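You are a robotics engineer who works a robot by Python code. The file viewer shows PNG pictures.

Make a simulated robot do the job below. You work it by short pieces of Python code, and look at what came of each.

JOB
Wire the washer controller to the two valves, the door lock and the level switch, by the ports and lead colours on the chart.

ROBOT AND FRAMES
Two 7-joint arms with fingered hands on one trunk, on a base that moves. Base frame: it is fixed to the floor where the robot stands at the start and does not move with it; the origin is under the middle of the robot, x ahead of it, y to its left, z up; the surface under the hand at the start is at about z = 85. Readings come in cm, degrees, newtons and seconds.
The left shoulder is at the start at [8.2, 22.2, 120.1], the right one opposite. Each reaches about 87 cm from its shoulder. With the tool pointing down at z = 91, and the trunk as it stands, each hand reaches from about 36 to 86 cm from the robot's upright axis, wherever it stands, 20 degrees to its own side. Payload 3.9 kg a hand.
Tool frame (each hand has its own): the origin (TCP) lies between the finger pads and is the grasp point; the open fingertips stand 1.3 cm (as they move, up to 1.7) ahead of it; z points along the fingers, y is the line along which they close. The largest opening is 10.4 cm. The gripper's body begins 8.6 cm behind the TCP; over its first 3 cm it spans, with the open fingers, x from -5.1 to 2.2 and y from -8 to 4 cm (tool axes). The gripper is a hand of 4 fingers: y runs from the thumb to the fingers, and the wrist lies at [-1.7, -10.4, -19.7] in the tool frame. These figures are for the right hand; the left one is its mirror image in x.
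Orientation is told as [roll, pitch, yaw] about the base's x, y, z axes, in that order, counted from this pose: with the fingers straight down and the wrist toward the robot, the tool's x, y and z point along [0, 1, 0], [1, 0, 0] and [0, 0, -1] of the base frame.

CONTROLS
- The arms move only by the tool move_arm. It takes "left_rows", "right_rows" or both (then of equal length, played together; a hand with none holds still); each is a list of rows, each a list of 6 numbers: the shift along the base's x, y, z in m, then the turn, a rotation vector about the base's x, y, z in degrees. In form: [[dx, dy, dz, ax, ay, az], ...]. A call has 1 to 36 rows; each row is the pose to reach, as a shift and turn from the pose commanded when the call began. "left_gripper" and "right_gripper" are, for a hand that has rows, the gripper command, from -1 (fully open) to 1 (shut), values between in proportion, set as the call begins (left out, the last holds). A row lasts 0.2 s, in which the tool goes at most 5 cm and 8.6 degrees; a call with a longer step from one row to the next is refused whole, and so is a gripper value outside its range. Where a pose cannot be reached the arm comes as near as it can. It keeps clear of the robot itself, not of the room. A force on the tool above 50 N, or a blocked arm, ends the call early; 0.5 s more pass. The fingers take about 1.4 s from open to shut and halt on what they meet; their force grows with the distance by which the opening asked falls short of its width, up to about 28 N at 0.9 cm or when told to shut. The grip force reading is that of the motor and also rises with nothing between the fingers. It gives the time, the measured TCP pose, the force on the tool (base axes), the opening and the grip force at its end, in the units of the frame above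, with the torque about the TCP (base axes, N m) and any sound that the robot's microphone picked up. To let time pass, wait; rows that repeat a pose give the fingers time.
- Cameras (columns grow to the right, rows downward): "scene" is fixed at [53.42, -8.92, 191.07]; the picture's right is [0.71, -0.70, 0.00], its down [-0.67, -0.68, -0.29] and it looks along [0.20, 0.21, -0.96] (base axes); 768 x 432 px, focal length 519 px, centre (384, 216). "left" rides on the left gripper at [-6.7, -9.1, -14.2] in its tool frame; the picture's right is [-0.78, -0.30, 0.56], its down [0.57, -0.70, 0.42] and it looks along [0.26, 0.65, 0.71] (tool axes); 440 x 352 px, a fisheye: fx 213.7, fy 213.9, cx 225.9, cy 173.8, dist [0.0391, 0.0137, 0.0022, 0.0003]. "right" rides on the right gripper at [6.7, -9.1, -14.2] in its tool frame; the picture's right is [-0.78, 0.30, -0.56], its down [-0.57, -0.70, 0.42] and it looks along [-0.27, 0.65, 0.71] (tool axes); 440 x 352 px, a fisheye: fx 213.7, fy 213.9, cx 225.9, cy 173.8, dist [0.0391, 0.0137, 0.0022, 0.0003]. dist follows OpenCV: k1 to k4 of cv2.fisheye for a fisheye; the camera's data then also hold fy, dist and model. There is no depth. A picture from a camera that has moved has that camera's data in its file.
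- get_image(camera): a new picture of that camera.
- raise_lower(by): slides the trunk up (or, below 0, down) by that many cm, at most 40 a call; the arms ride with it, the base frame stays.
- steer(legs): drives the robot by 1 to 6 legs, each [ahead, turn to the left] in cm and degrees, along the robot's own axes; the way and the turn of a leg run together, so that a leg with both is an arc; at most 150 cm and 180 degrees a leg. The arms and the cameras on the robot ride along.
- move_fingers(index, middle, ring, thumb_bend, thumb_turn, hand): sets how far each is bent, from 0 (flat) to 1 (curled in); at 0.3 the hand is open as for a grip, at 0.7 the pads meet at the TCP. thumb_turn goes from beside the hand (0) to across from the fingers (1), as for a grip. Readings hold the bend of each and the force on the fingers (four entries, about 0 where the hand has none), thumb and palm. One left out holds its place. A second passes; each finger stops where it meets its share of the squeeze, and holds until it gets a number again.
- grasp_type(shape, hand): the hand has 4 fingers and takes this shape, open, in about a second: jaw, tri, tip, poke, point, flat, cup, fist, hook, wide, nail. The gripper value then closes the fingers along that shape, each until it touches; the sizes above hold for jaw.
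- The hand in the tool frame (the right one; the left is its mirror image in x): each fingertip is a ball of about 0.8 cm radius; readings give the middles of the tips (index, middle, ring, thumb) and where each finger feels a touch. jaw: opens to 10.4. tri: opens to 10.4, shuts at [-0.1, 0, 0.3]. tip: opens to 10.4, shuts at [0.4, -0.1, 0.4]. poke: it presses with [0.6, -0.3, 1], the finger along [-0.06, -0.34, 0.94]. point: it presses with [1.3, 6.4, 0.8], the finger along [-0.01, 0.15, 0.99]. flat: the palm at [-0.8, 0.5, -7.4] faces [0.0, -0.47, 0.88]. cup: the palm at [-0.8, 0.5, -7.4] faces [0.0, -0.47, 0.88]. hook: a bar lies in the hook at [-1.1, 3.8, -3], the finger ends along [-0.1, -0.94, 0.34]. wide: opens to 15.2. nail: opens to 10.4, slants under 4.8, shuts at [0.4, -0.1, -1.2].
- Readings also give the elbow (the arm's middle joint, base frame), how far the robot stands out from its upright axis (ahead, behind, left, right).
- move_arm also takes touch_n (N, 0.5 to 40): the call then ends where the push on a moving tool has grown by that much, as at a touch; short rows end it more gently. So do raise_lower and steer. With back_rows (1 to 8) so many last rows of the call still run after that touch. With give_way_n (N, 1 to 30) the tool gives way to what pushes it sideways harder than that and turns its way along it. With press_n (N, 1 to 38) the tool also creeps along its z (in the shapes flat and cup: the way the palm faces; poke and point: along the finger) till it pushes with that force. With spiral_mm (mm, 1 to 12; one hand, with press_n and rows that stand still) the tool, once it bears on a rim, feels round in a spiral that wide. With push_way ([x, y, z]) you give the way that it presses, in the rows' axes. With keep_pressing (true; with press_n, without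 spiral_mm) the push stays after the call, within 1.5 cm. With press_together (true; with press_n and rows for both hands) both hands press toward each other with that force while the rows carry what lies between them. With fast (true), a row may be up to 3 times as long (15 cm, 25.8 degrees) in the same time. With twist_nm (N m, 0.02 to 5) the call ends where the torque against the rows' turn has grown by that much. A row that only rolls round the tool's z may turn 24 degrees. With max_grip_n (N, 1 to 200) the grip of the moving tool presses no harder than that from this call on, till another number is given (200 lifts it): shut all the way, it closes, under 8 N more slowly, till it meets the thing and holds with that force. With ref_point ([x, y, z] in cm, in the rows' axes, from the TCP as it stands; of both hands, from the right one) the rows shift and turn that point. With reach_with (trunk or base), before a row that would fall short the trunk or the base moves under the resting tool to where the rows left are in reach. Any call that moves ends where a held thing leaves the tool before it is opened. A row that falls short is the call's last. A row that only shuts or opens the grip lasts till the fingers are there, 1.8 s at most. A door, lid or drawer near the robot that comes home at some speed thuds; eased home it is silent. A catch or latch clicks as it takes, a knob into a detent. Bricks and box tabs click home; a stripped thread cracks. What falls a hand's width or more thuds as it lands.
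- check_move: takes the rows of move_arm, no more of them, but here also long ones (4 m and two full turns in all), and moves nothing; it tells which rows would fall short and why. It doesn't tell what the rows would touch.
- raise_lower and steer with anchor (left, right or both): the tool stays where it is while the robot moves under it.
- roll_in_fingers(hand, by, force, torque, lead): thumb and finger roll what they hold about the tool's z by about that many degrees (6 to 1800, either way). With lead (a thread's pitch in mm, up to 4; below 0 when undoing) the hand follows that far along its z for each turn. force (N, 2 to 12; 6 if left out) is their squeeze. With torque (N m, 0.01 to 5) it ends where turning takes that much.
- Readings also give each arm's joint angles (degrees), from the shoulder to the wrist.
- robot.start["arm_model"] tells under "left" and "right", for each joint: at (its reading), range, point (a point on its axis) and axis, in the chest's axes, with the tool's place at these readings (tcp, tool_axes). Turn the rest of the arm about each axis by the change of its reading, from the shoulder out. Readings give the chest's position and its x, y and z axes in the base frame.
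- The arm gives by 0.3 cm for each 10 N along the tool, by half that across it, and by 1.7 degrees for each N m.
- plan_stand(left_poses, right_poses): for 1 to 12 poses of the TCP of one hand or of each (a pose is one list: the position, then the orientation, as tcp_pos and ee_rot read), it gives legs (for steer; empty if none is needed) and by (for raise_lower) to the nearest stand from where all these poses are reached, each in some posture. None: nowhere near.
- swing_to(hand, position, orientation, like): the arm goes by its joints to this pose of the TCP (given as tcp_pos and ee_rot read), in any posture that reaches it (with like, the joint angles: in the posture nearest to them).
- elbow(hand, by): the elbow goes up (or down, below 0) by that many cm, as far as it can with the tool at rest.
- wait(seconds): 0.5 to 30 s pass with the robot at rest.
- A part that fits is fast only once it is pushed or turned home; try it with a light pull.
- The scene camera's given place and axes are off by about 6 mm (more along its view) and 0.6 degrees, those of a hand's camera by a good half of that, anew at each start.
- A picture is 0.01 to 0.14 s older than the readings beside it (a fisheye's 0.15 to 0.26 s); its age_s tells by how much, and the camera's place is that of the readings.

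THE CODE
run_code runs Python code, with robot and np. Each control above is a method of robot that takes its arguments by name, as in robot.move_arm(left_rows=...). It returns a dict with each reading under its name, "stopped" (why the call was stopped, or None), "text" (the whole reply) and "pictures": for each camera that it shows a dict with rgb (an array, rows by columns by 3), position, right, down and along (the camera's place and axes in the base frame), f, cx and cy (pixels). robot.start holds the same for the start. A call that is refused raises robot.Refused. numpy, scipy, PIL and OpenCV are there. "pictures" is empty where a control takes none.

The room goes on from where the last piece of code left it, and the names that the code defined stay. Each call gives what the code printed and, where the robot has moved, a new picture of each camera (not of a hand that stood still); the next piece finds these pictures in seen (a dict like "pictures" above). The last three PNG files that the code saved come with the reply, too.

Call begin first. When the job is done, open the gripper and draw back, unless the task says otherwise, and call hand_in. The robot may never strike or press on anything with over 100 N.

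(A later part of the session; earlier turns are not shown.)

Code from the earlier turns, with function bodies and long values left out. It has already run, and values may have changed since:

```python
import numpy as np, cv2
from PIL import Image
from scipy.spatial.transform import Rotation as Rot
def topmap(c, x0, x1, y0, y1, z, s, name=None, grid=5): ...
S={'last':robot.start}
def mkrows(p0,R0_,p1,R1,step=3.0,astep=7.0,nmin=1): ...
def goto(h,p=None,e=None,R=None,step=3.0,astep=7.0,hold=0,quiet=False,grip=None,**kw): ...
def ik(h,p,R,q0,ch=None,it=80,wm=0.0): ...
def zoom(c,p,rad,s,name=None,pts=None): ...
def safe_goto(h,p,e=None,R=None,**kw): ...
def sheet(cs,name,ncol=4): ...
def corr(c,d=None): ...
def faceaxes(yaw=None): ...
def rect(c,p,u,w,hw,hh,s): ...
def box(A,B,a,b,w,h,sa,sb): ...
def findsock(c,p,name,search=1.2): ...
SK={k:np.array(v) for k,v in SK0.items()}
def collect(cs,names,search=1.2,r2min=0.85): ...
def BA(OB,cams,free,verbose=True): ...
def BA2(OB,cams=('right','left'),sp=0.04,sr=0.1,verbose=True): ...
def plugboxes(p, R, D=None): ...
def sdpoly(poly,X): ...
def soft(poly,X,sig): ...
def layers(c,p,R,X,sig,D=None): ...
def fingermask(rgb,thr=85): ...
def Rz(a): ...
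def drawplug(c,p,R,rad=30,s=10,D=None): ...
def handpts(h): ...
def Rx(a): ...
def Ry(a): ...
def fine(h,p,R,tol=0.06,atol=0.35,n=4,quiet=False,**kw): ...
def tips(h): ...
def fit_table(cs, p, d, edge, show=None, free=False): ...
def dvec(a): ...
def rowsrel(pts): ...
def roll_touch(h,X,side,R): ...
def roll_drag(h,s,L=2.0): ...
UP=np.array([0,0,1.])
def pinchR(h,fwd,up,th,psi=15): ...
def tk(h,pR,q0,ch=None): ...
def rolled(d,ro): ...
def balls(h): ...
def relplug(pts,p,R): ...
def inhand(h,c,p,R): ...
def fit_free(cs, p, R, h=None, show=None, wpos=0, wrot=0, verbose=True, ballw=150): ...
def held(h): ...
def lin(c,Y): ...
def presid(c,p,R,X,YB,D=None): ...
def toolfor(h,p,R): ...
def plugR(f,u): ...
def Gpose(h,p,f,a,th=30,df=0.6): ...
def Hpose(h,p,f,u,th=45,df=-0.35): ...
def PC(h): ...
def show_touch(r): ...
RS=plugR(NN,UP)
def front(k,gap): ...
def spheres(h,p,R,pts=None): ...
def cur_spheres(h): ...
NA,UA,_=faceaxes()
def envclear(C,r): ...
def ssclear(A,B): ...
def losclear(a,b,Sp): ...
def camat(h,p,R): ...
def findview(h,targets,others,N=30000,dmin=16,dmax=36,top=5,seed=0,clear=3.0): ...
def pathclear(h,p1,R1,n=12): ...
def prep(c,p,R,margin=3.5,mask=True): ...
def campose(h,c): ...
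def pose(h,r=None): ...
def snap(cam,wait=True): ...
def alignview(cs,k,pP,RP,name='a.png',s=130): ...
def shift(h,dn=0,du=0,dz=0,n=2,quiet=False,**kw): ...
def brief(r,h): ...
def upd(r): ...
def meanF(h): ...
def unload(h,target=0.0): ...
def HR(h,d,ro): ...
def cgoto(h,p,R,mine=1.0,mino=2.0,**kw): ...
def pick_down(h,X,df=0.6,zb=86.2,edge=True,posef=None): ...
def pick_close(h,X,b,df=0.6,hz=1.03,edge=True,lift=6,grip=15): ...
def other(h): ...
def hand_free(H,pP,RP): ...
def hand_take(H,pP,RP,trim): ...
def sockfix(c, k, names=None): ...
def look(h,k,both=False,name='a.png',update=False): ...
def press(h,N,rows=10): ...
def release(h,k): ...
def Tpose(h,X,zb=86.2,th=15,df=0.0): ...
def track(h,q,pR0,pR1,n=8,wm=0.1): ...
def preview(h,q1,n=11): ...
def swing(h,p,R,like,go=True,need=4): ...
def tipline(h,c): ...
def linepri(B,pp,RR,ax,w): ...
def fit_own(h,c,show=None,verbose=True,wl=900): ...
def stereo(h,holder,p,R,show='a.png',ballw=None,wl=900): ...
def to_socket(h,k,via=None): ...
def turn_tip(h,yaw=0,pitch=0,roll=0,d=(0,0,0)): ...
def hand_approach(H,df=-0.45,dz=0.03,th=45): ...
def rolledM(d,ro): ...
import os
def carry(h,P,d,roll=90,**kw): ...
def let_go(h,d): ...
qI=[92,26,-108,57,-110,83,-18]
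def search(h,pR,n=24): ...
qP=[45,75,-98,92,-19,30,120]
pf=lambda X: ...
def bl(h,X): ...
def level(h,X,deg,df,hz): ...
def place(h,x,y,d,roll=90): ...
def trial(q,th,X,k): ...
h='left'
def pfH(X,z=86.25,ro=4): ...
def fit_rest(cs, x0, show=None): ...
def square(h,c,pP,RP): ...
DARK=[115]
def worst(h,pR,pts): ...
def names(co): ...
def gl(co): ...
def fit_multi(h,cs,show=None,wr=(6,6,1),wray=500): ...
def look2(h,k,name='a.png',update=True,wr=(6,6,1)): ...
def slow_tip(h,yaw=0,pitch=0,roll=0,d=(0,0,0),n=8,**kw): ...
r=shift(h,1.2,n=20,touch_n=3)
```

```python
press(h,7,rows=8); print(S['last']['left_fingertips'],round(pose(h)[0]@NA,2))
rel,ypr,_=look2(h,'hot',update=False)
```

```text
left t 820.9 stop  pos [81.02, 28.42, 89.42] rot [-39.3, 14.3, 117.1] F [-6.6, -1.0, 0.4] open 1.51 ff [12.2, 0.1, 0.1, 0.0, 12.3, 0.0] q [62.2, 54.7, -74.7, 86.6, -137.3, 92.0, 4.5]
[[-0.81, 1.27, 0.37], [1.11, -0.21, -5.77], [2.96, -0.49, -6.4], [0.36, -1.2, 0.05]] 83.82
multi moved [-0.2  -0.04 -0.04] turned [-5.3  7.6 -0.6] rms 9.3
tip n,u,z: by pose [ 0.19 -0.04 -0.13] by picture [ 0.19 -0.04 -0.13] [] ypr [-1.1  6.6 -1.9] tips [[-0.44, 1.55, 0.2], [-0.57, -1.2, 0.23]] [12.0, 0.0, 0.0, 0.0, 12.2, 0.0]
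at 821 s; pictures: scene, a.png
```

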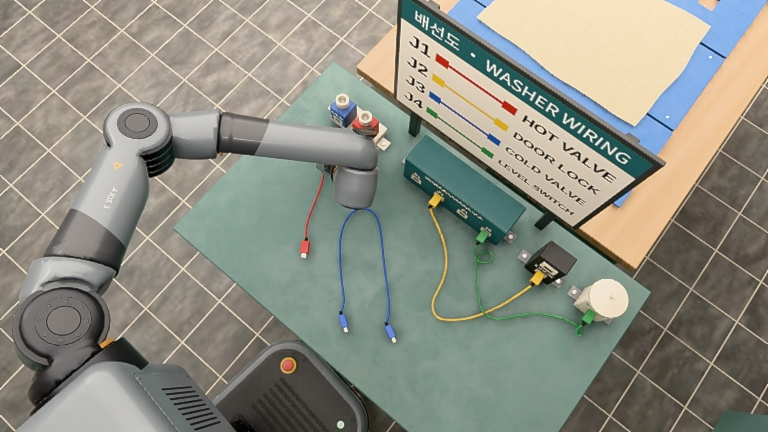

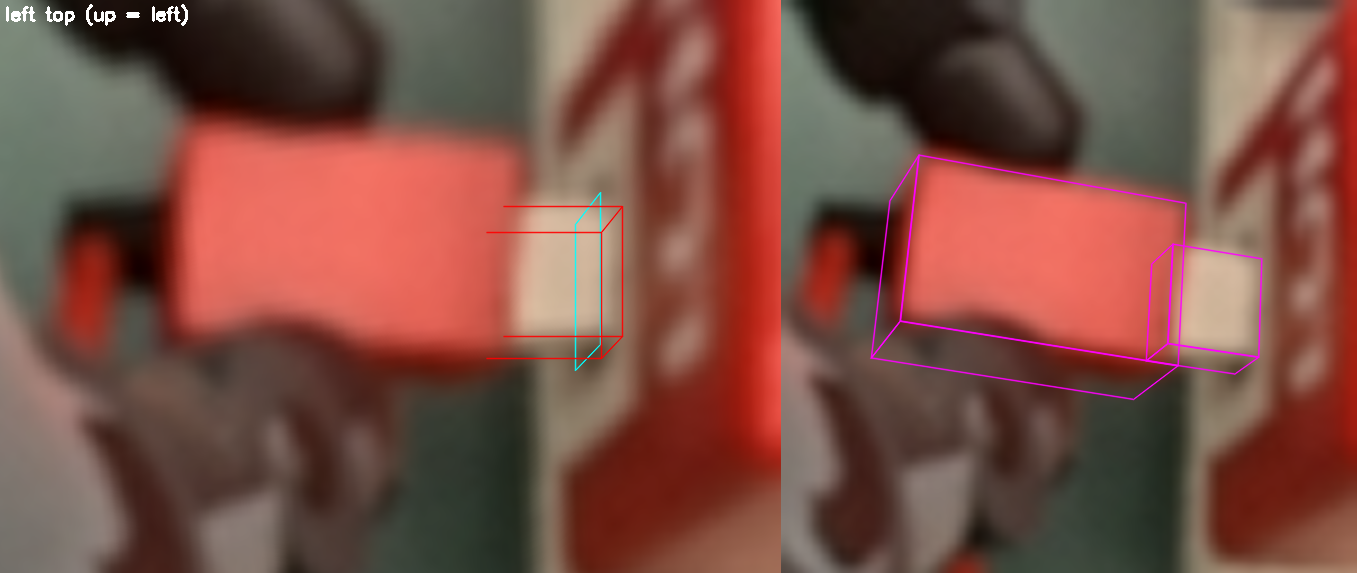

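```python
r=upd(robot.move_arm(left_rows=[[0]*6]*6,left_gripper=1,max_grip_n=24)); brief(r,h); print(r['left_fingertips'])
if r['left_finger forces'][0]>12:
    press(h,11,rows=8); print(S['last']['left_fingertips'],round(pose(h)[0]@NA,2))
rel,ypr,_=look2(h,'hot',update=False)
```

```text
left t 822.7 stop  pos [81.04, 28.43, 89.41] rot [-39.3, 14.4, 117.1] F [-5.6, 0.3, 0.1] open 1.31 ff [20.0, 0.0, 0.0, 0.1, 20.0, 0.0] q [62.2, 54.7, -74.7, 86.5, -137.3, 92.0, 4.5]
[[-0.81, 1.27, 0.37], [1.11, -0.21, -5.77], [2.96, -0.49, -6.4], [0.46, -1.21, 0.12]]
left t 824.5 stop  pos [81.21, 28.47, 89.62] rot [-39.2, 14.3, 117.2] F [-11.0, -0.3, -1.1] open 1.31 ff [19.8, 0.0, 0.0, 0.0, 20.3, 0.0] q [62.3, 54.5, -74.7, 86.0, -137.2, 91.9, 4.2]
[[-0.81, 1.27, 0.37], [1.11, -0.21, -5.77], [2.96, -0.49, -6.4], [0.46, -0.99, 0.05]] 84.01
multi moved [-0.36 -0.05 -0.06] turned [-6.3  7.7 -3.8] rms 10.1
tip n,u,z: by pose [ 0.13 -0.   -0.14] by picture [ 0.13 -0.   -0.14] [] ypr [-4.2  6.8 -3. ] tips [[-0.37, 1.53, 0.27], [-0.48, -1.07, 0.14]] [20.0, 0.1, 0.0, 0.0, 20.3, 0.0]
at 825 s; pictures: scene, a.png
```

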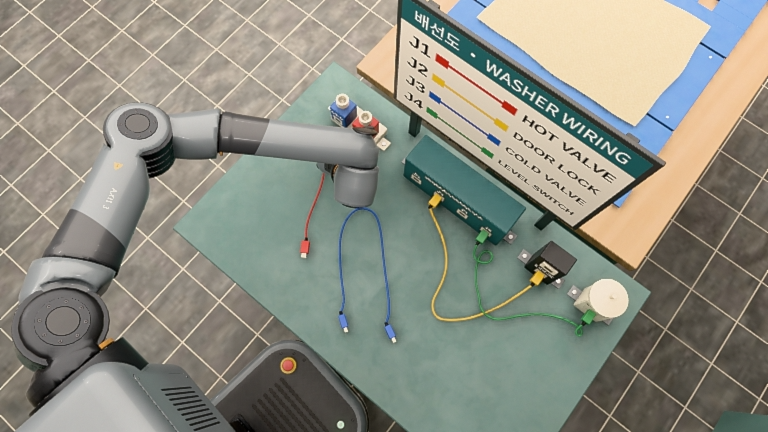

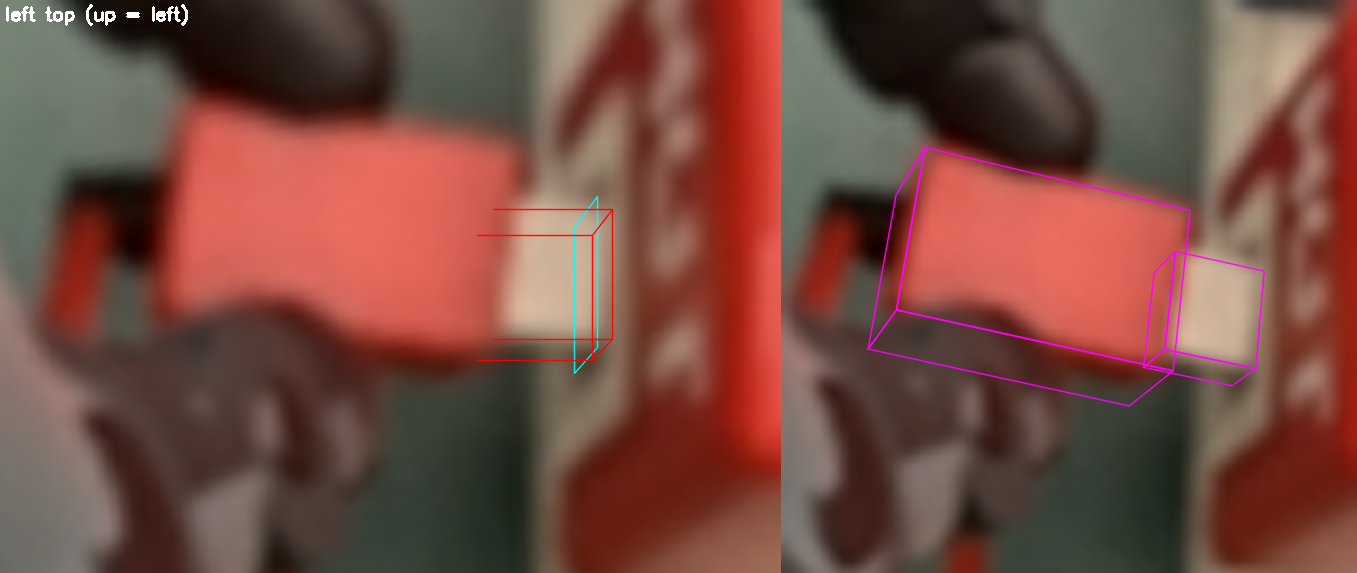

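```python
shift(h,0,0.22,-0.05,n=3)
sn=press(h,16,rows=8); print(sn,S['last']['left_fingertips'],round(pose(h)[0]@NA,2))
rel,ypr,_=look2(h,'hot',update=False)
```

```text
left t 826.0 stop  pos [81.22, 28.42, 89.59] rot [-39.2, 14.1, 117.4] F [-10.6, 1.1, -0.2] open 1.34 ff [20.7, 0.0, 0.0, 0.0, 19.7, 0.1] q [62.4, 54.3, -74.7, 85.8, -137.3, 92.1, 4.3]
left t 827.9 stop  pos [81.53, 28.45, 89.52] rot [-39.1, 14.1, 117.5] F [-16.2, 1.6, 2.3] open 1.29 ff [22.3, 0.0, 0.0, 0.1, 21.1, 0.0] q [62.6, 53.8, -74.6, 84.6, -137.2, 91.9, 3.7]
False [[-0.78, 1.28, 0.43], [1.11, -0.21, -5.77], [2.96, -0.49, -6.4], [0.63, -0.83, 0.07]] 84.33
multi moved [-0.6   0.03 -0.07] turned [-4.6 17.2 -2.3] rms 10.5
tip n,u,z: by pose [-0.01 -0.06 -0.35] by picture [-0.01 -0.06 -0.35] [] ypr [-2.4 16.4 -1.4] tips [[-0.09, 1.48, 0.19], [-0.41, -1.05, -0.05]] [22.7, 0.0, 0.0, 0.0, 21.4, 0.1]
at 828 s; pictures: scene, left, a.png
```

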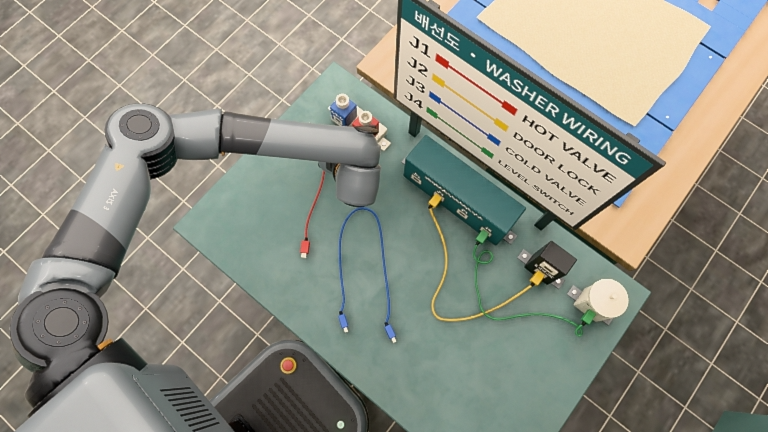

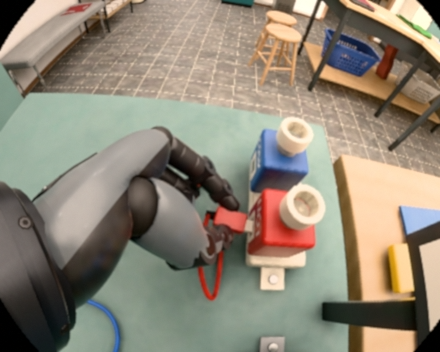

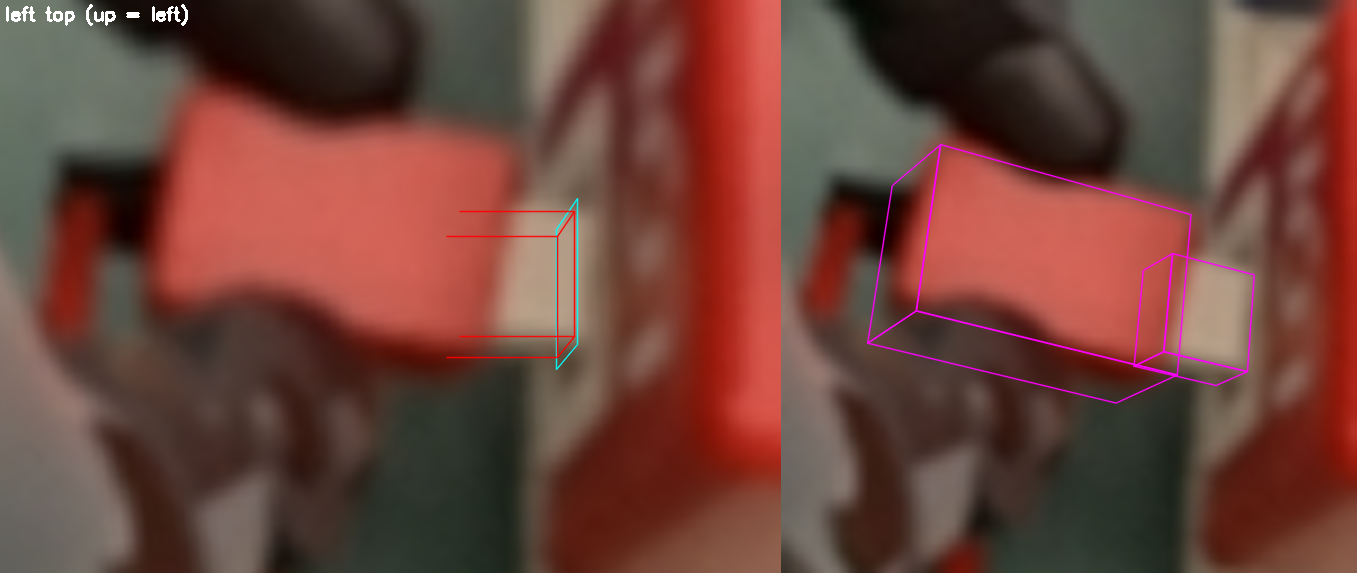

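```python
F=unload(h,-6.0)
shift(h,0,0.3,-0.08,n=4); print(np.round(meanF(h),1),S['last']['left_fingertips'])
rel,ypr,_=look2(h,'hot',update=False)
```

```text
F n,u,z [-15.4  -3.9   2.5] n 84.13
  F n,u,z [-10.6  -3.9   1.5] n 84.11
  F n,u,z [-8.  -3.7  2. ] n 84.31
  F n,u,z [-7.7 -3.6  1.5] n 84.3
  F n,u,z [-7.  -3.4  1.9] n 84.3
  F n,u,z [-5.3 -3.3  1.7] n 84.26
left t 836.8 stop  pos [81.39, 28.43, 89.41] rot [-39.5, 14.2, 117.3] F [-5.8, 5.4, 1.4] open 1.29 ff [24.4, 0.0, 0.0, 0.0, 19.5, 0.1] q [62.4, 53.9, -74.8, 85.4, -137.5, 92.1, 4.5]
[-5.6 -5.3  1.8] [[-0.78, 1.28, 0.43], [1.11, -0.21, -5.77], [2.96, -0.49, -6.4], [0.48, -0.84, -0.04]]
multi moved [-0.48  0.04 -0.05] turned [-6.7  9.9 -1.1] rms 11.1
tip n,u,z: by pose [ 0.17  0.02 -0.3 ] by picture [ 0.17  0.02 -0.3 ] [] ypr [-1.4  8.9 -3.2] tips [[-0.16, 1.46, 0.21], [-0.53, -1.02, 0.11]] [24.7, 0.1, 0.0, 0.1, 19.6, 0.0]
at 838 s; pictures: scene, a.png
```

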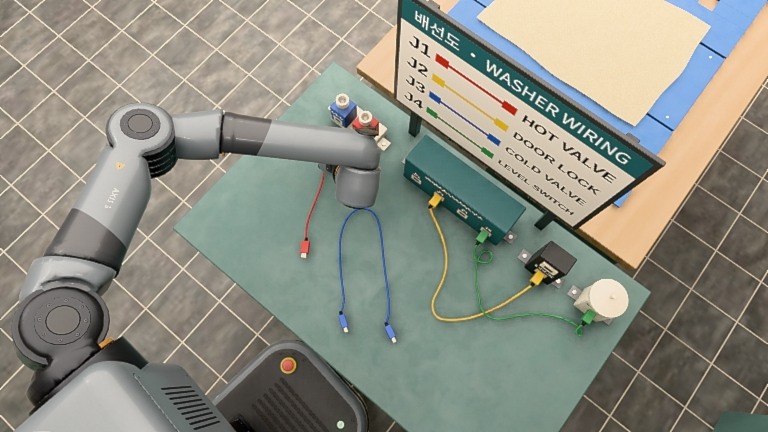

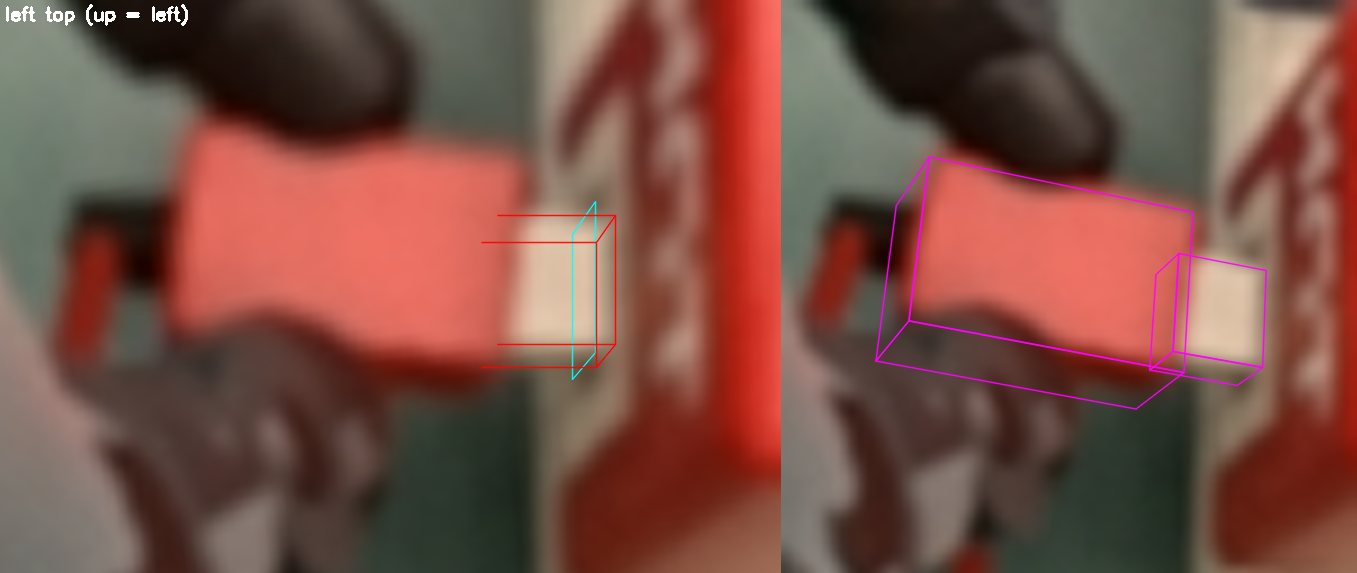

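```python
def turn_pinch(h,yaw=0,pitch=0,roll=0,d=(0,0,0),n=6):
    ctr=balls(h).mean(0)-pose(h)[0]; rv=UP*yaw-UA*pitch+NA*roll; dd=NA*d[0]+UA*d[1]+UP*d[2]
    r=upd(robot.move_arm(**{h+'_rows':[list(np.r_[dd/100*(i+1)/n,rv*(i+1)/n]) for i in range(n)]},ref_point=list(map(float,ctr)))); brief(r,h)
    print('  F n,u,z',np.round(meanF(h),1),S['last'][h+'_fingertips'][0],S['last'][h+'_fingertips'][3])
turn_pinch(h,yaw=6,d=(0,0,-0.08))
turn_pinch(h,yaw=6)
rel,ypr,_=look2(h,'hot',update=False)
```

```text
left t 839.5 stop  pos [81.47, 28.05, 89.34] rot [-39.5, 14.2, 123.2] F [-6.6, 3.5, 2.3] open 1.28 ff [24.1, 0.0, 0.0, 0.1, 20.5, 0.0] q [62.8, 50.7, -74.0, 81.4, -136.5, 95.6, 7.6]
  F n,u,z [-6.3 -3.8  1.2] [-0.78, 1.28, 0.43] [0.48, -0.84, -0.04]
left t 841.8 stop  pos [81.54, 27.97, 89.3] rot [-39.6, 14.4, 129.3] F [-8.3, 0.4, 2.8] open 1.28 ff [23.0, 0.1, 0.1, 0.0, 20.5, 0.0] q [63.1, 47.7, -73.0, 77.1, -135.4, 98.5, 10.8]
  F n,u,z [-7.1 -2.2  1.8] [-0.78, 1.28, 0.43] [0.61, -0.77, 0.01]
multi moved [-0.51  0.05 -0.06] turned [-0.1  7.4 -4.1] rms 10.7
tip n,u,z: by pose [ 0.24  0.03 -0.18] by picture [ 0.24  0.03 -0.18] [] ypr [7.8 6.4 3.1] tips [[-0.19, 1.47, 0.05], [-0.52, -1.02, 0.12]] [23.0, 0.1, 0.1, 0.0, 20.8, 0.0]
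at 843 s; pictures: scene, left, a.png
```

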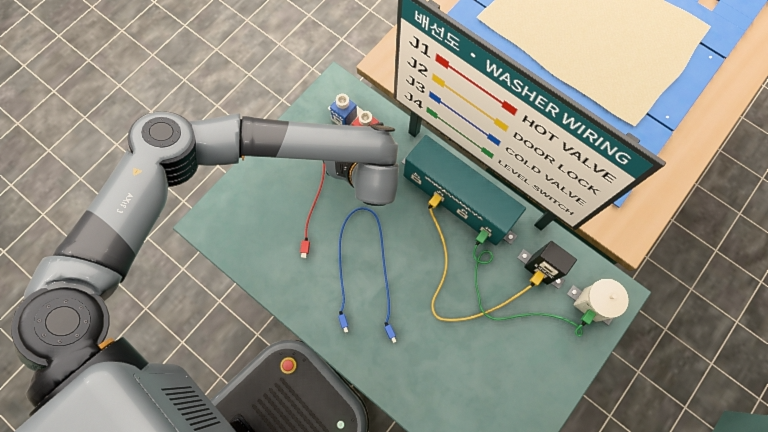

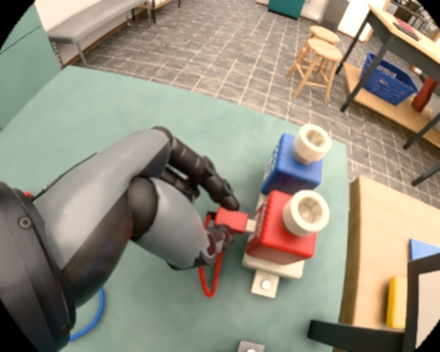

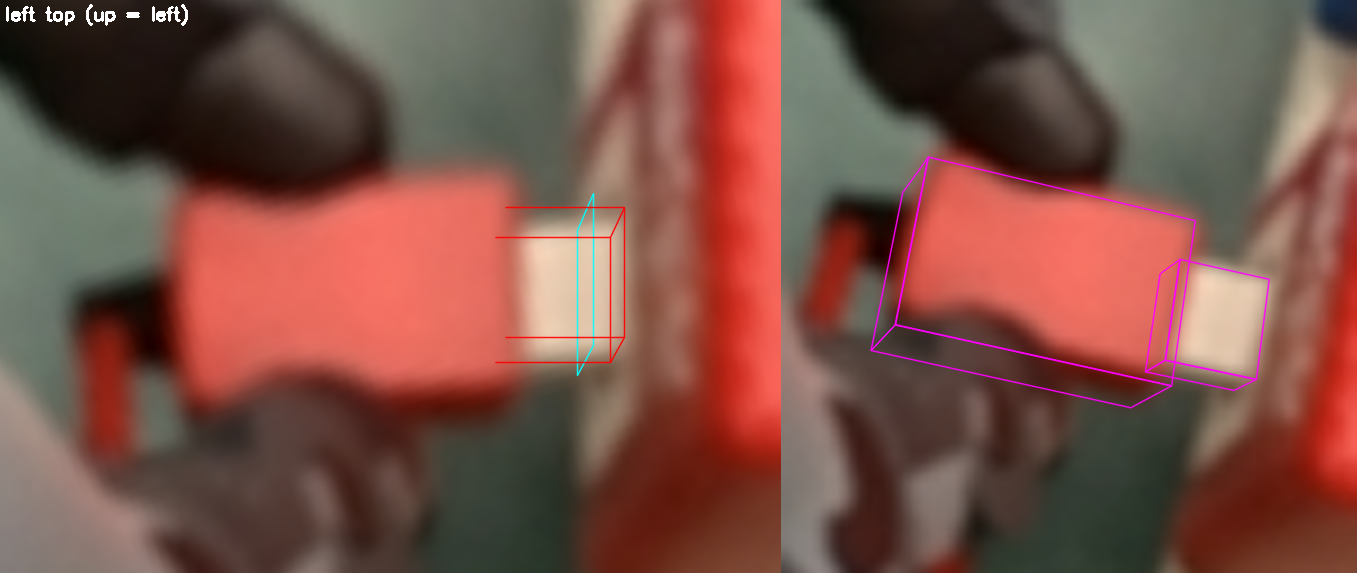

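```python
bb=balls(h)-SK['hot']; print('balls n,u,z',np.round([[b_@v for v in (NA,UA,UP)] for b_ in bb],2).tolist())
sn=press(h,18,rows=8); print(sn,S['last']['left_fingertips'],round(pose(h)[0]@NA,2))
bb=balls(h)-SK['hot']; print('balls n,u,z',np.round([[b_@v for v in (NA,UA,UP)] for b_ in bb],2).tolist())
rel,ypr,_=look2(h,'hot',update=False); print(np.round(meanF(h),1))
```

```text
balls n,u,z [[-2.21, -1.09, 0.19], [-2.2, 1.42, 0.16]]
left t 845.2 stop  pos [81.82, 28.18, 89.46] rot [-39.4, 14.1, 129.3] F [-13.7, 1.7, 2.7] open 1.22 ff [24.8, 0.1, 0.0, 0.0, 22.0, 0.0] q [63.5, 47.1, -72.9, 75.2, -135.3, 98.2, 9.8]
False [[-0.74, 1.42, 0.41], [1.11, -0.21, -5.77], [2.96, -0.49, -6.4], [0.72, -0.62, -0.14]] 84.58
balls n,u,z [[-1.91, -1.34, 0.27], [-2.03, 1.22, 0.28]]
multi moved [-0.43  0.04 -0.04] turned [-25.1  19.2   2.5] rms 15.6
tip n,u,z: by pose [ 0.58 -0.34 -0.59] by picture [ 0.58 -0.34 -0.59] [] ypr [ 11.1  18.2 -21.8] tips [[-0.28, 1.47, 0.6], [-0.86, -0.79, -0.49]] [24.8, 0.0, 0.1, 0.0, 22.1, 0.0]
[-13.6  -3.5   2.9]
at 846 s; pictures: scene, left, a.png
```

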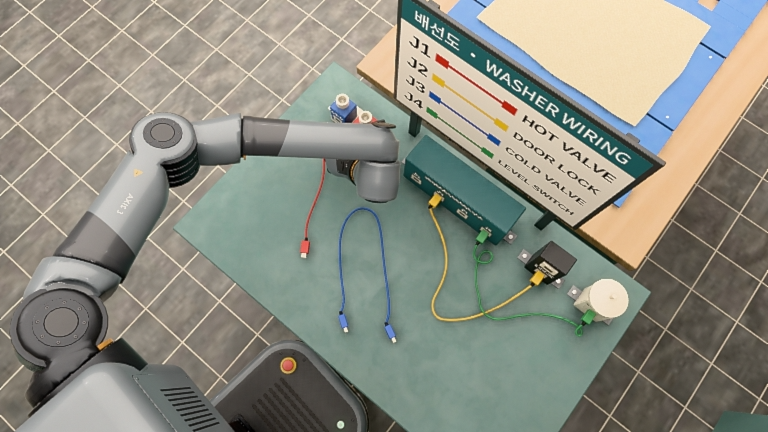

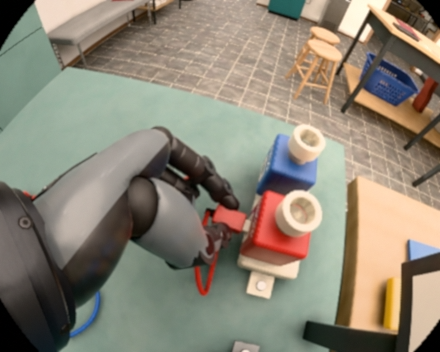

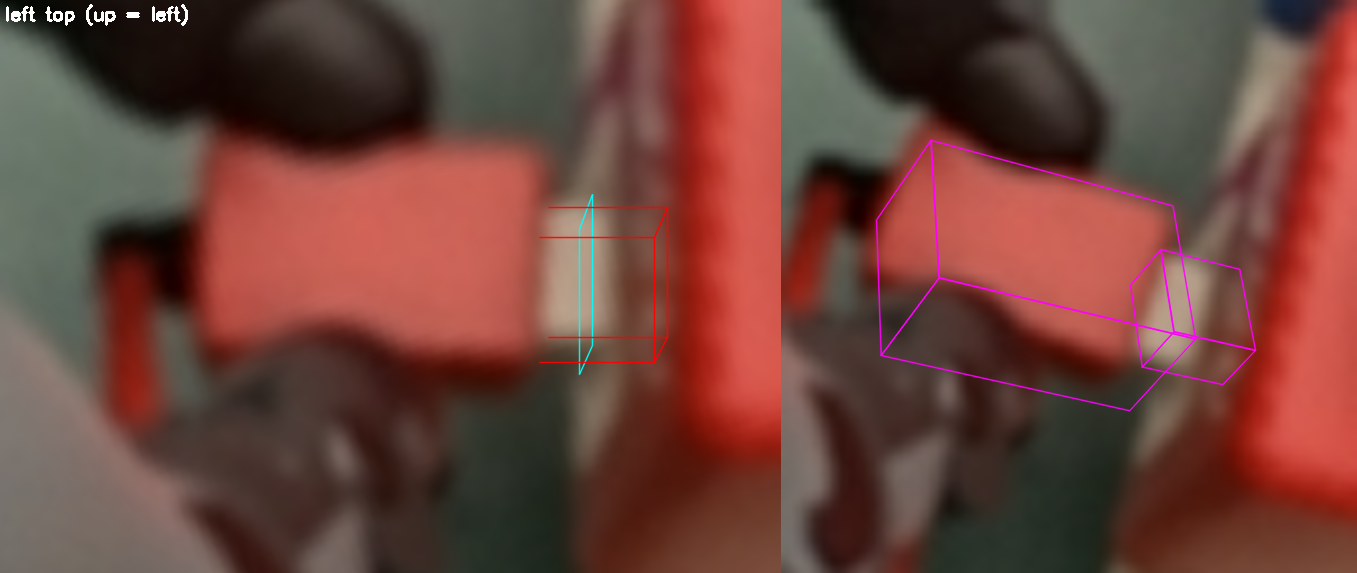

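```python
sn=press(h,18,rows=12); print(sn,S['last']['left_fingertips'],round(pose(h)[0]@NA,2))
bb=balls(h)-SK['hot']; print('balls n,u,z',np.round([[b_@v for v in (NA,UA,UP)] for b_ in bb],2).tolist())
l=snap(h); alignview([l],'hot',front('hot',0),RS,'a.png'); print(np.round(meanF(h),1))
```

```text
!! 849.1 heard: snap
left t 849.1 stop  pos [82.41, 28.14, 89.41] rot [-39.4, 14.0, 129.3] F [-14.2, 2.6, 3.6] open 1.23 ff [25.1, 0.1, 0.0, 0.1, 22.1, 0.0] q [63.8, 46.3, -72.9, 73.6, -135.4, 97.9, 9.1]
   >> heard: snap
True [[-0.79, 1.6, 0.4], [1.11, -0.21, -5.77], [2.96, -0.49, -6.4], [0.72, -0.62, -0.14]] 85.16
balls n,u,z [[-1.4, -1.41, 0.22], [-1.45, 1.33, 0.23]]
[-13.7  -3.1   3.6]
at 850 s; pictures: scene, left, a.png
```

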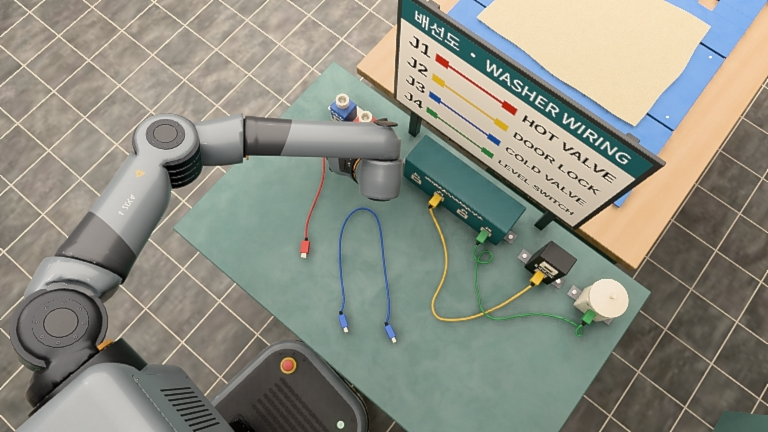

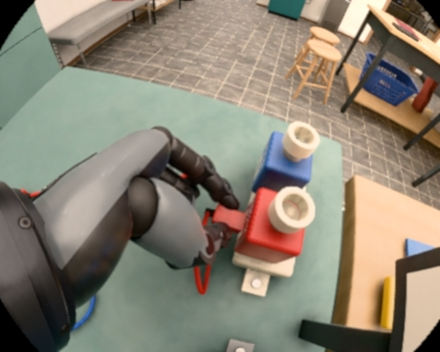

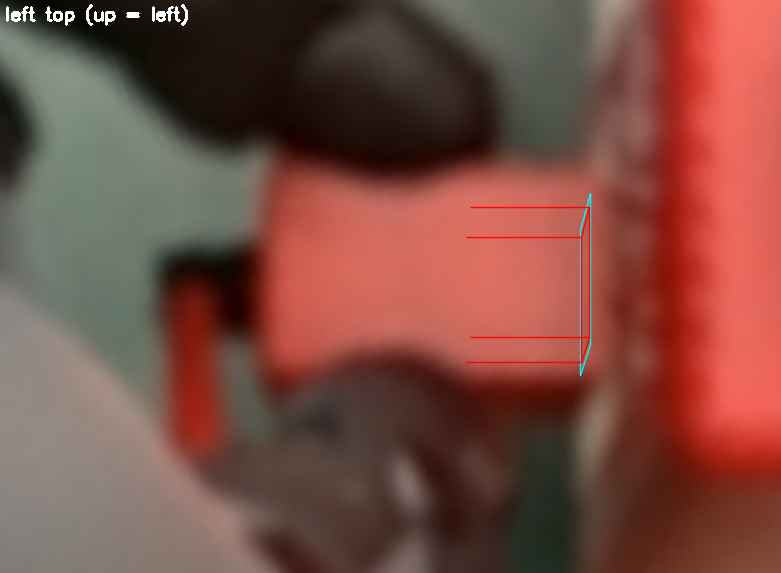

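```python
F=unload(h,2.0)
l=snap(h); alignview([l],'hot',front('hot',0),RS,'b.png')
r=upd(robot.move_arm(left_rows=[[0]*6]*2+rowsrel([-NA*0.1*i for i in range(1,6)]),left_gripper=0.5,max_grip_n=15)); brief(r,h)
r=shift(h,-1.0,0,2.5,n=6,touch_n=4)
if not r['stopped']:
    p0,Rc=pose(h); goto(h,p0-NA*4+UP*3,R=Rz(-15)@Rc,step=1.2)
    c=snap(h); zoom(corr(c),SK['hot']-NA*1.3,45,8,'a.png')
```

```text
F n,u,z [-13.8  -3.1   4.1] n 85.05
  F n,u,z [-10.2  -1.7   3.1] n 85.04
  F n,u,z [-5.4 -1.4  2.8] n 85.08
  F n,u,z [-0.8 -2.1  2.4] n 85.04
  F n,u,z [ 0.9 -2.1  2.7] n 85.01
  F n,u,z [ 0.8 -2.5  3.1] n 85.0
  F n,u,z [ 0.7 -2.7  3.1] n 85.0
  F n,u,z [ 2.5 -3.   4.2] n 84.94
left t 864.6 stop  pos [81.59, 27.85, 89.29] rot [-39.7, 14.5, 128.9] F [-0.3, 0.5, -0.5] open 2.73 ff [0.0, 0.1, 0.1, 0.1, 0.1, 0.0] q [63.1, 47.7, -73.2, 77.3, -135.4, 98.3, 11.0]
left t 866.1 stop  pos [80.67, 27.86, 91.87] rot [-39.7, 14.5, 129.0] F [-0.3, 0.2, -0.7] open 2.71 ff [0.0, 0.0, 0.0, 0.0, 0.1, 0.0] q [64.4, 50.8, -72.5, 82.3, -133.7, 101.2, 11.6]
left t 867.6 stop  pos [76.53, 27.16, 94.86] rot [-39.4, 14.6, 114.0] F [0.5, -0.1, -0.6] open 2.71 ff [0.0, 0.0, 0.0, 0.0, 0.0, 0.0] q [64.3, 63.8, -73.3, 103.5, -133.8, 97.9, 6.7]
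at 868 s; pictures: scene, left, b.png, a.png
```

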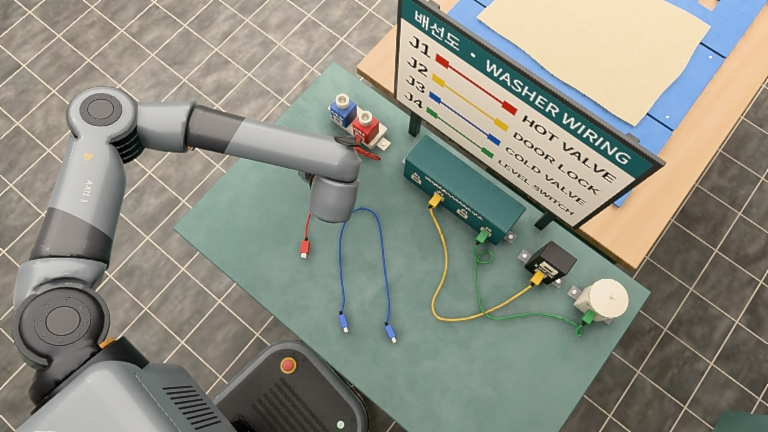

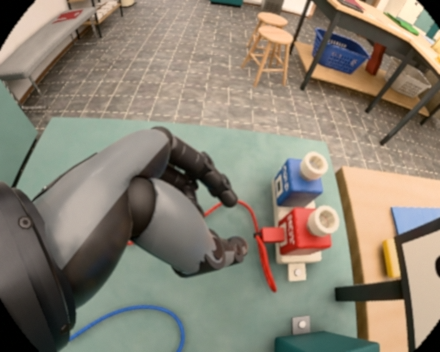

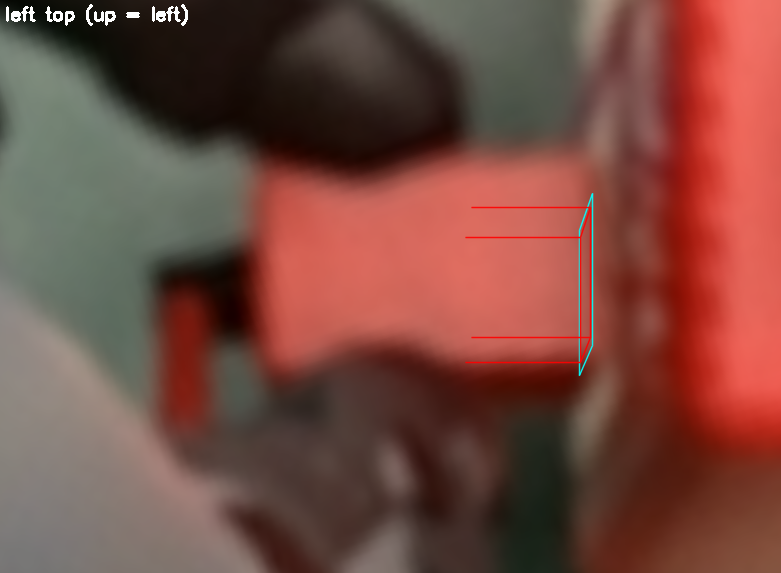

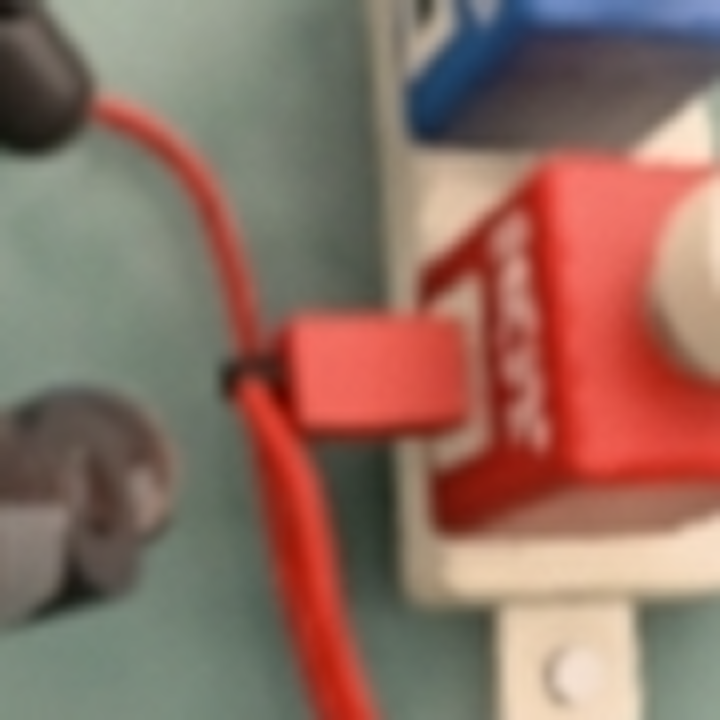

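```python
pH,RH=Hpose(h,[62,22,95],dvec(290),UP,th=30,df=-0.45); cgoto(h,pH,RH,step=1.5,astep=5)
l=snap(h); DARK[0]=90; ims=[]
for ro in (0,80):
    x5,pP,RP=fit_rest([corr(l)],[59.2,19.5,220,0,ro],'t.png'); ims.append(np.array(Image.open('t.png')))
os.remove('t.png'); Image.fromarray(np.hstack(ims)).save('a.png')
sc=snap('scene',False); topmap(sc,42,92,-15,48,85.6,15,'b.png')
```

```text
path clear: room 6.4 other arm 41.7 q [  63.  107.  -85.  141. -139.   42.  -57.] m 3 e 0.0
left t 871.8 stop  pos [61.77, 23.03, 95.19] rot [-28.8, 8.0, 34.7] F [0.9, 0.3, -0.1] open 2.71 ff [0.0, 0.0, 0.0, 0.0, 0.0, 0.0] q [60.6, 106.4, -82.4, 140.7, -138.8, 42.6, -57.2]
rest fit [ 59.01  19.5  219.89  -7.48  -6.04] z 86.01 rms 5.5
rest fit [ 59.05  19.5  220.09  -0.42  74.78] z 86.08 rms 7.8
at 872 s; pictures: scene, left, a.png, b.png
```

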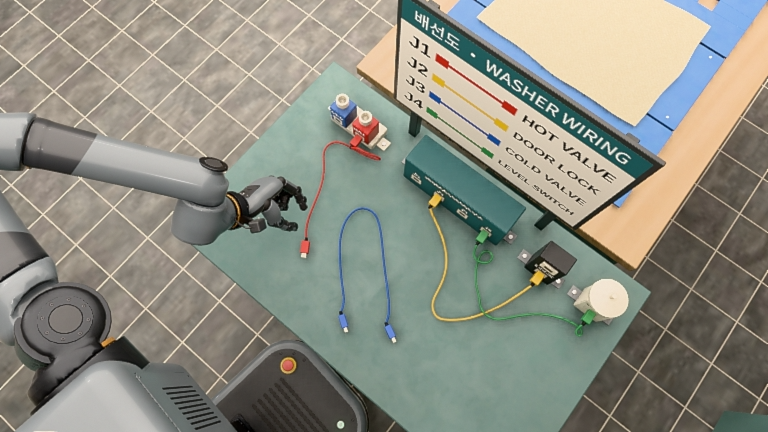

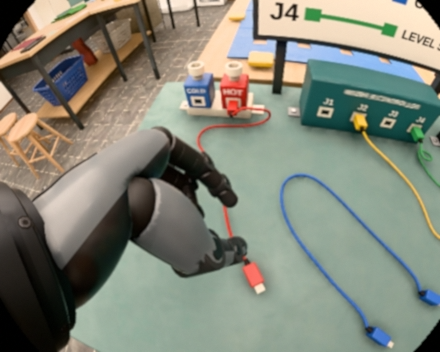

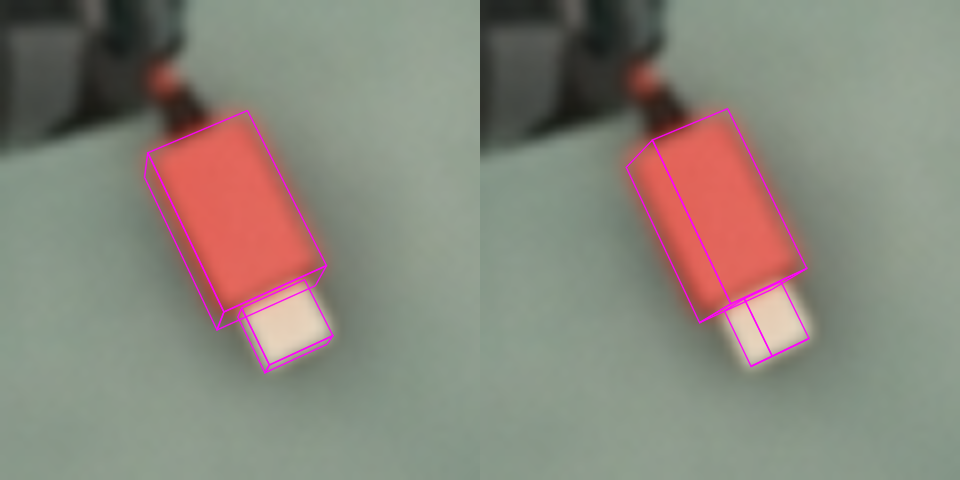

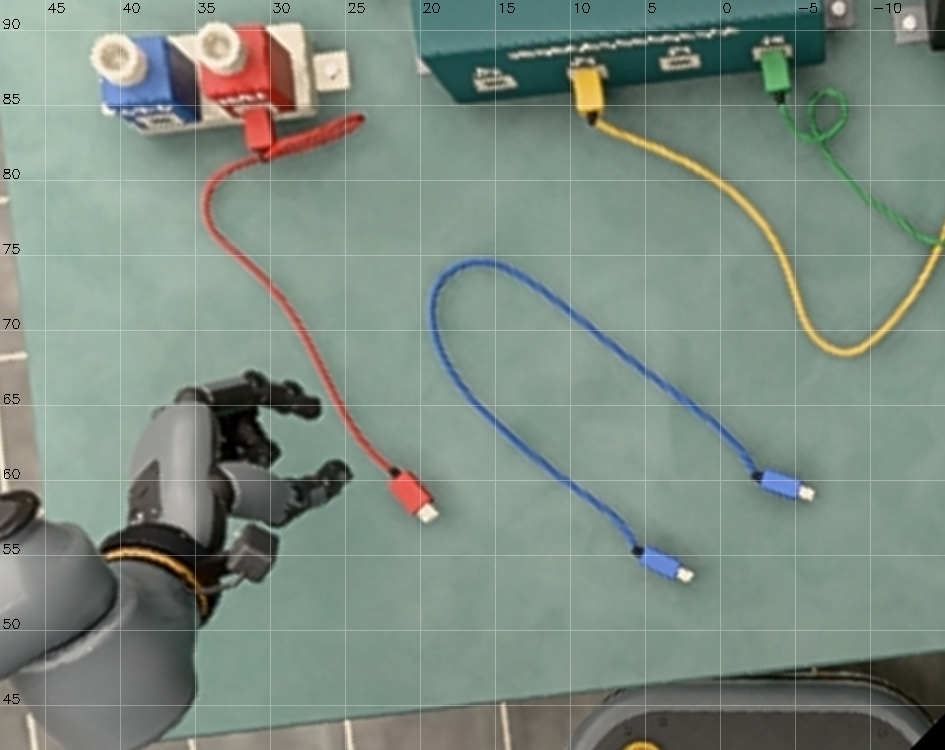

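```python
X=np.array([59.1,19.5,220.3])
for th in (45,35,25,15):
    pR=Hpose('left',np.r_[X[:2],86.1],dvec(X[2]),UP,th=th,df=-0.45)
    print(th,'A',tk('left',pR,[50,85,-80,110,-100,20,-130]),'| flipped',tk('left',pR,qP))
def trial2(q,th,seq):
    prev=None; q=np.array(q,float)
    for P_,d in seq:
        pR=Hpose('left',P_,dvec(d),UP,th=th,df=-0.45)
        if prev is None: q,e,m,pts=ik('left',*pR,q,wm=0.1)
        else: q,e,m,pts=track('left',q,prev,pR)
        prev=pR; print('  ',round(d),'e%.1f m%.0f'%(e,m),np.round(q).astype(int).tolist(),np.round(pts[3]).astype(int).tolist(),'room %.1f'%envclear(*spheres('left',*pR,pts)))
sq=[(np.r_[X[:2],86.1],X[2]),(np.r_[X[:2],91],X[2]),([66,20,92],250),([72,20,92],280),([75,18,92],310),([76,15,92],340),(front('J1',5)+[0,0,2],366.8),(front('J1',0),366.8)]
trial2(qP,45,sq)
print(tk('left',Hpose('left',front('J1',0),NA,UP,th=45),qI))
```

```text
45 A e10.5 m0 [-1, 44, -9, 89, -89, 79, -172] el[30, 42, 103] | flipped e0.0 m41 [50, 83, -97, 99, -23, 38, 131] el[39, 49, 123]
35 A e10.1 m0 [-3, 53, -13, 97, -89, 68, -172] el[29, 45, 106] | flipped e0.0 m38 [54, 87, -99, 106, -30, 28, 132] el[38, 49, 125]
25 A e9.0 m0 [-3, 65, -20, 106, -90, 54, -172] el[29, 48, 111] | flipped e0.0 m31 [61, 90, -107, 113, -39, 18, 136] el[38, 49, 127]
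15 A e5.9 m0 [11, 84, -43, 114, -89, 32, -172] el[32, 51, 120] | flipped e0.0 m14 [83, 89, -133, 119, -37, 2, 131] el[40, 48, 130]
   220 e0.0 m42 [50, 83, -97, 99, -23, 38, 130] [39, 49, 123] room -0.4
   220 e0.0 m35 [54, 89, -96, 105, -26, 41, 137] [38, 49, 126] room 4.5
   250 e0.0 m31 [58, 94, -102, 113, -8, 16, 141] [36, 50, 128] room 5.5
   280 e0.0 m20 [19, 86, -57, 124, 20, -22, 126] [33, 51, 121] room 5.5
   310 e0.0 m18 [-1, 40, -30, 124, -1, -66, 120] [29, 40, 101] room 5.5
   340 e0.0 m21 [-1, -1, -28, 109, -40, -83, 125] [29, 21, 95] room 5.5
   367 e0.0 m9 [13, -14, -25, 85, -54, -97, 150] [35, 14, 97] room 4.4
   367 e0.0 m9 [22, -13, -20, 72, -50, -93, 154] [39, 14, 99] room 1.7
e0.0 m33 [91, 27, -111, 72, -114, 82, 21] el[58, 24, 126]
at 872 s; pictures: none, as the robot has not moved
```

```python
qc=S['last']['left_joint angles']; p0R=pose(h)
for th in (30,20,10):
    for d in (235,245,255):
        pR=Hpose('left',np.r_[X[:2],86.15],dvec(d),UP,th=th,df=0.0)
        t=robot.check_move(left_rows=mkrows(*p0R,*pR,2,4))['text'].split('\n')[0]
        print(th,d,tk('left',pR,[50,95,-80,120,-100,20,-110]),t[:90])
```

```text
30 235 e3.5 m0 [-8, 69, -20, 110, -89, 43, -172] el[27, 49, 113] every row is in reach
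30 245 e0.0 m6 [8, 89, -47, 115, -84, 20, -166] el[31, 51, 122] every row is in reach
30 255 e0.0 m23 [37, 95, -76, 121, -115, 14, -119] el[34, 51, 126] every row is in reach
20 235 e0.0 m11 [44, 93, -82, 118, -93, 16, -161] el[35, 50, 126] every row is in reach
20 245 e0.0 m21 [42, 94, -77, 123, -120, 21, -125] el[35, 50, 126] every row is in reach
20 255 e0.0 m16 [28, 93, -60, 128, -135, 30, -104] el[34, 51, 125] every row is in reach
10 235 e0.0 m18 [45, 93, -77, 126, -128, 27, -129] el[36, 50, 126] every row is in reach
10 245 e0.0 m14 [34, 91, -64, 130, -138, 36, -113] el[35, 50, 125] every row is in reach
10 255 e0.0 m11 [31, 89, -60, 133, -145, 46, -99] el[35, 50, 124] every row is in reach
at 872 s; pictures: scene
```

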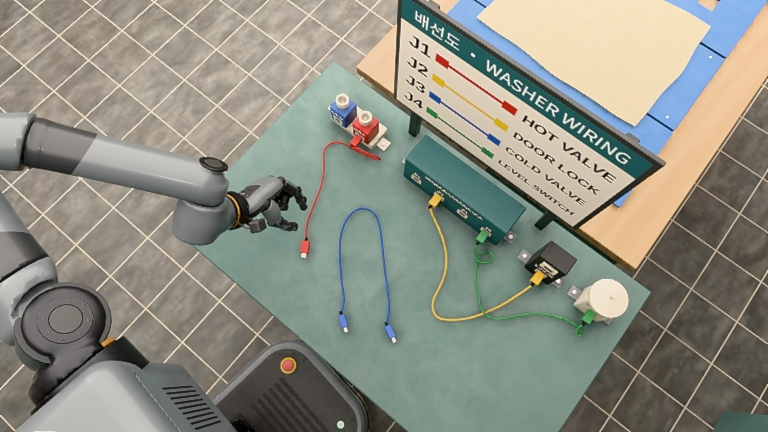

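```python
TH=8
def pfT(X,z=86.25,ro=4):
    f=dvec(X[2]+5); u=Rot.from_rotvec(f*ro,degrees=True).as_matrix()@UP
    return Hpose('left',np.r_[X[:2],z],f,u,th=8,df=-0.1)
pH,RH=pfT(X); cgoto(h,pH+[0,0,5]-dvec(X[2])*1.5,RH,step=1.5,astep=4,grip=0.5)
l=snap(h); X=fit_table([corr(l)],X,X[2],False,'b.png')
X,b=pick_down(h,X,edge=False,posef=pfT)
```

```text
path clear: room 5.1 other arm 42.6 q [  64.  101.  -97.  126.  -98.   15. -165.] m 7 e 0.0
left t 876.2 stop  pos [60.48, 20.94, 91.43] rot [-8.5, -1.2, -27.8] F [0.5, 0.2, -0.7] open 2.71 ff [0.0, 0.0, 0.0, 0.0, 0.0, 0.0] q [66.6, 101.0, -98.8, 125.9, -100.3, 15.3, -163.2]
plug [ 59.14  19.61 220.    85.76  -0.05   0.1 ] rms 7.1
plug [ 59.13  19.48 220.35  85.76  -0.02   0.03] rms 6.6
left t 880.5 stop  pos [59.31, 19.82, 86.41] rot [-8.6, -1.2, -27.5] F [-0.5, 0.0, 0.1] open 2.71 ff [0.0, 0.1, 0.0, 0.0, 0.1, 0.1] q [57.8, 93.9, -92.8, 124.5, -125.0, 15.8, -139.7]
plug [ 59.06  19.45 220.56  85.77   0.39   0.06] rms 8.6
balls (f,l,height) [[-0.21, 2.13, 1.1], [0.61, -2.13, 1.03]] [0.0, 0.0, 0.1, 0.1, 0.0, 0.0]
at 881 s; pictures: scene, left, b.png, a.png
```

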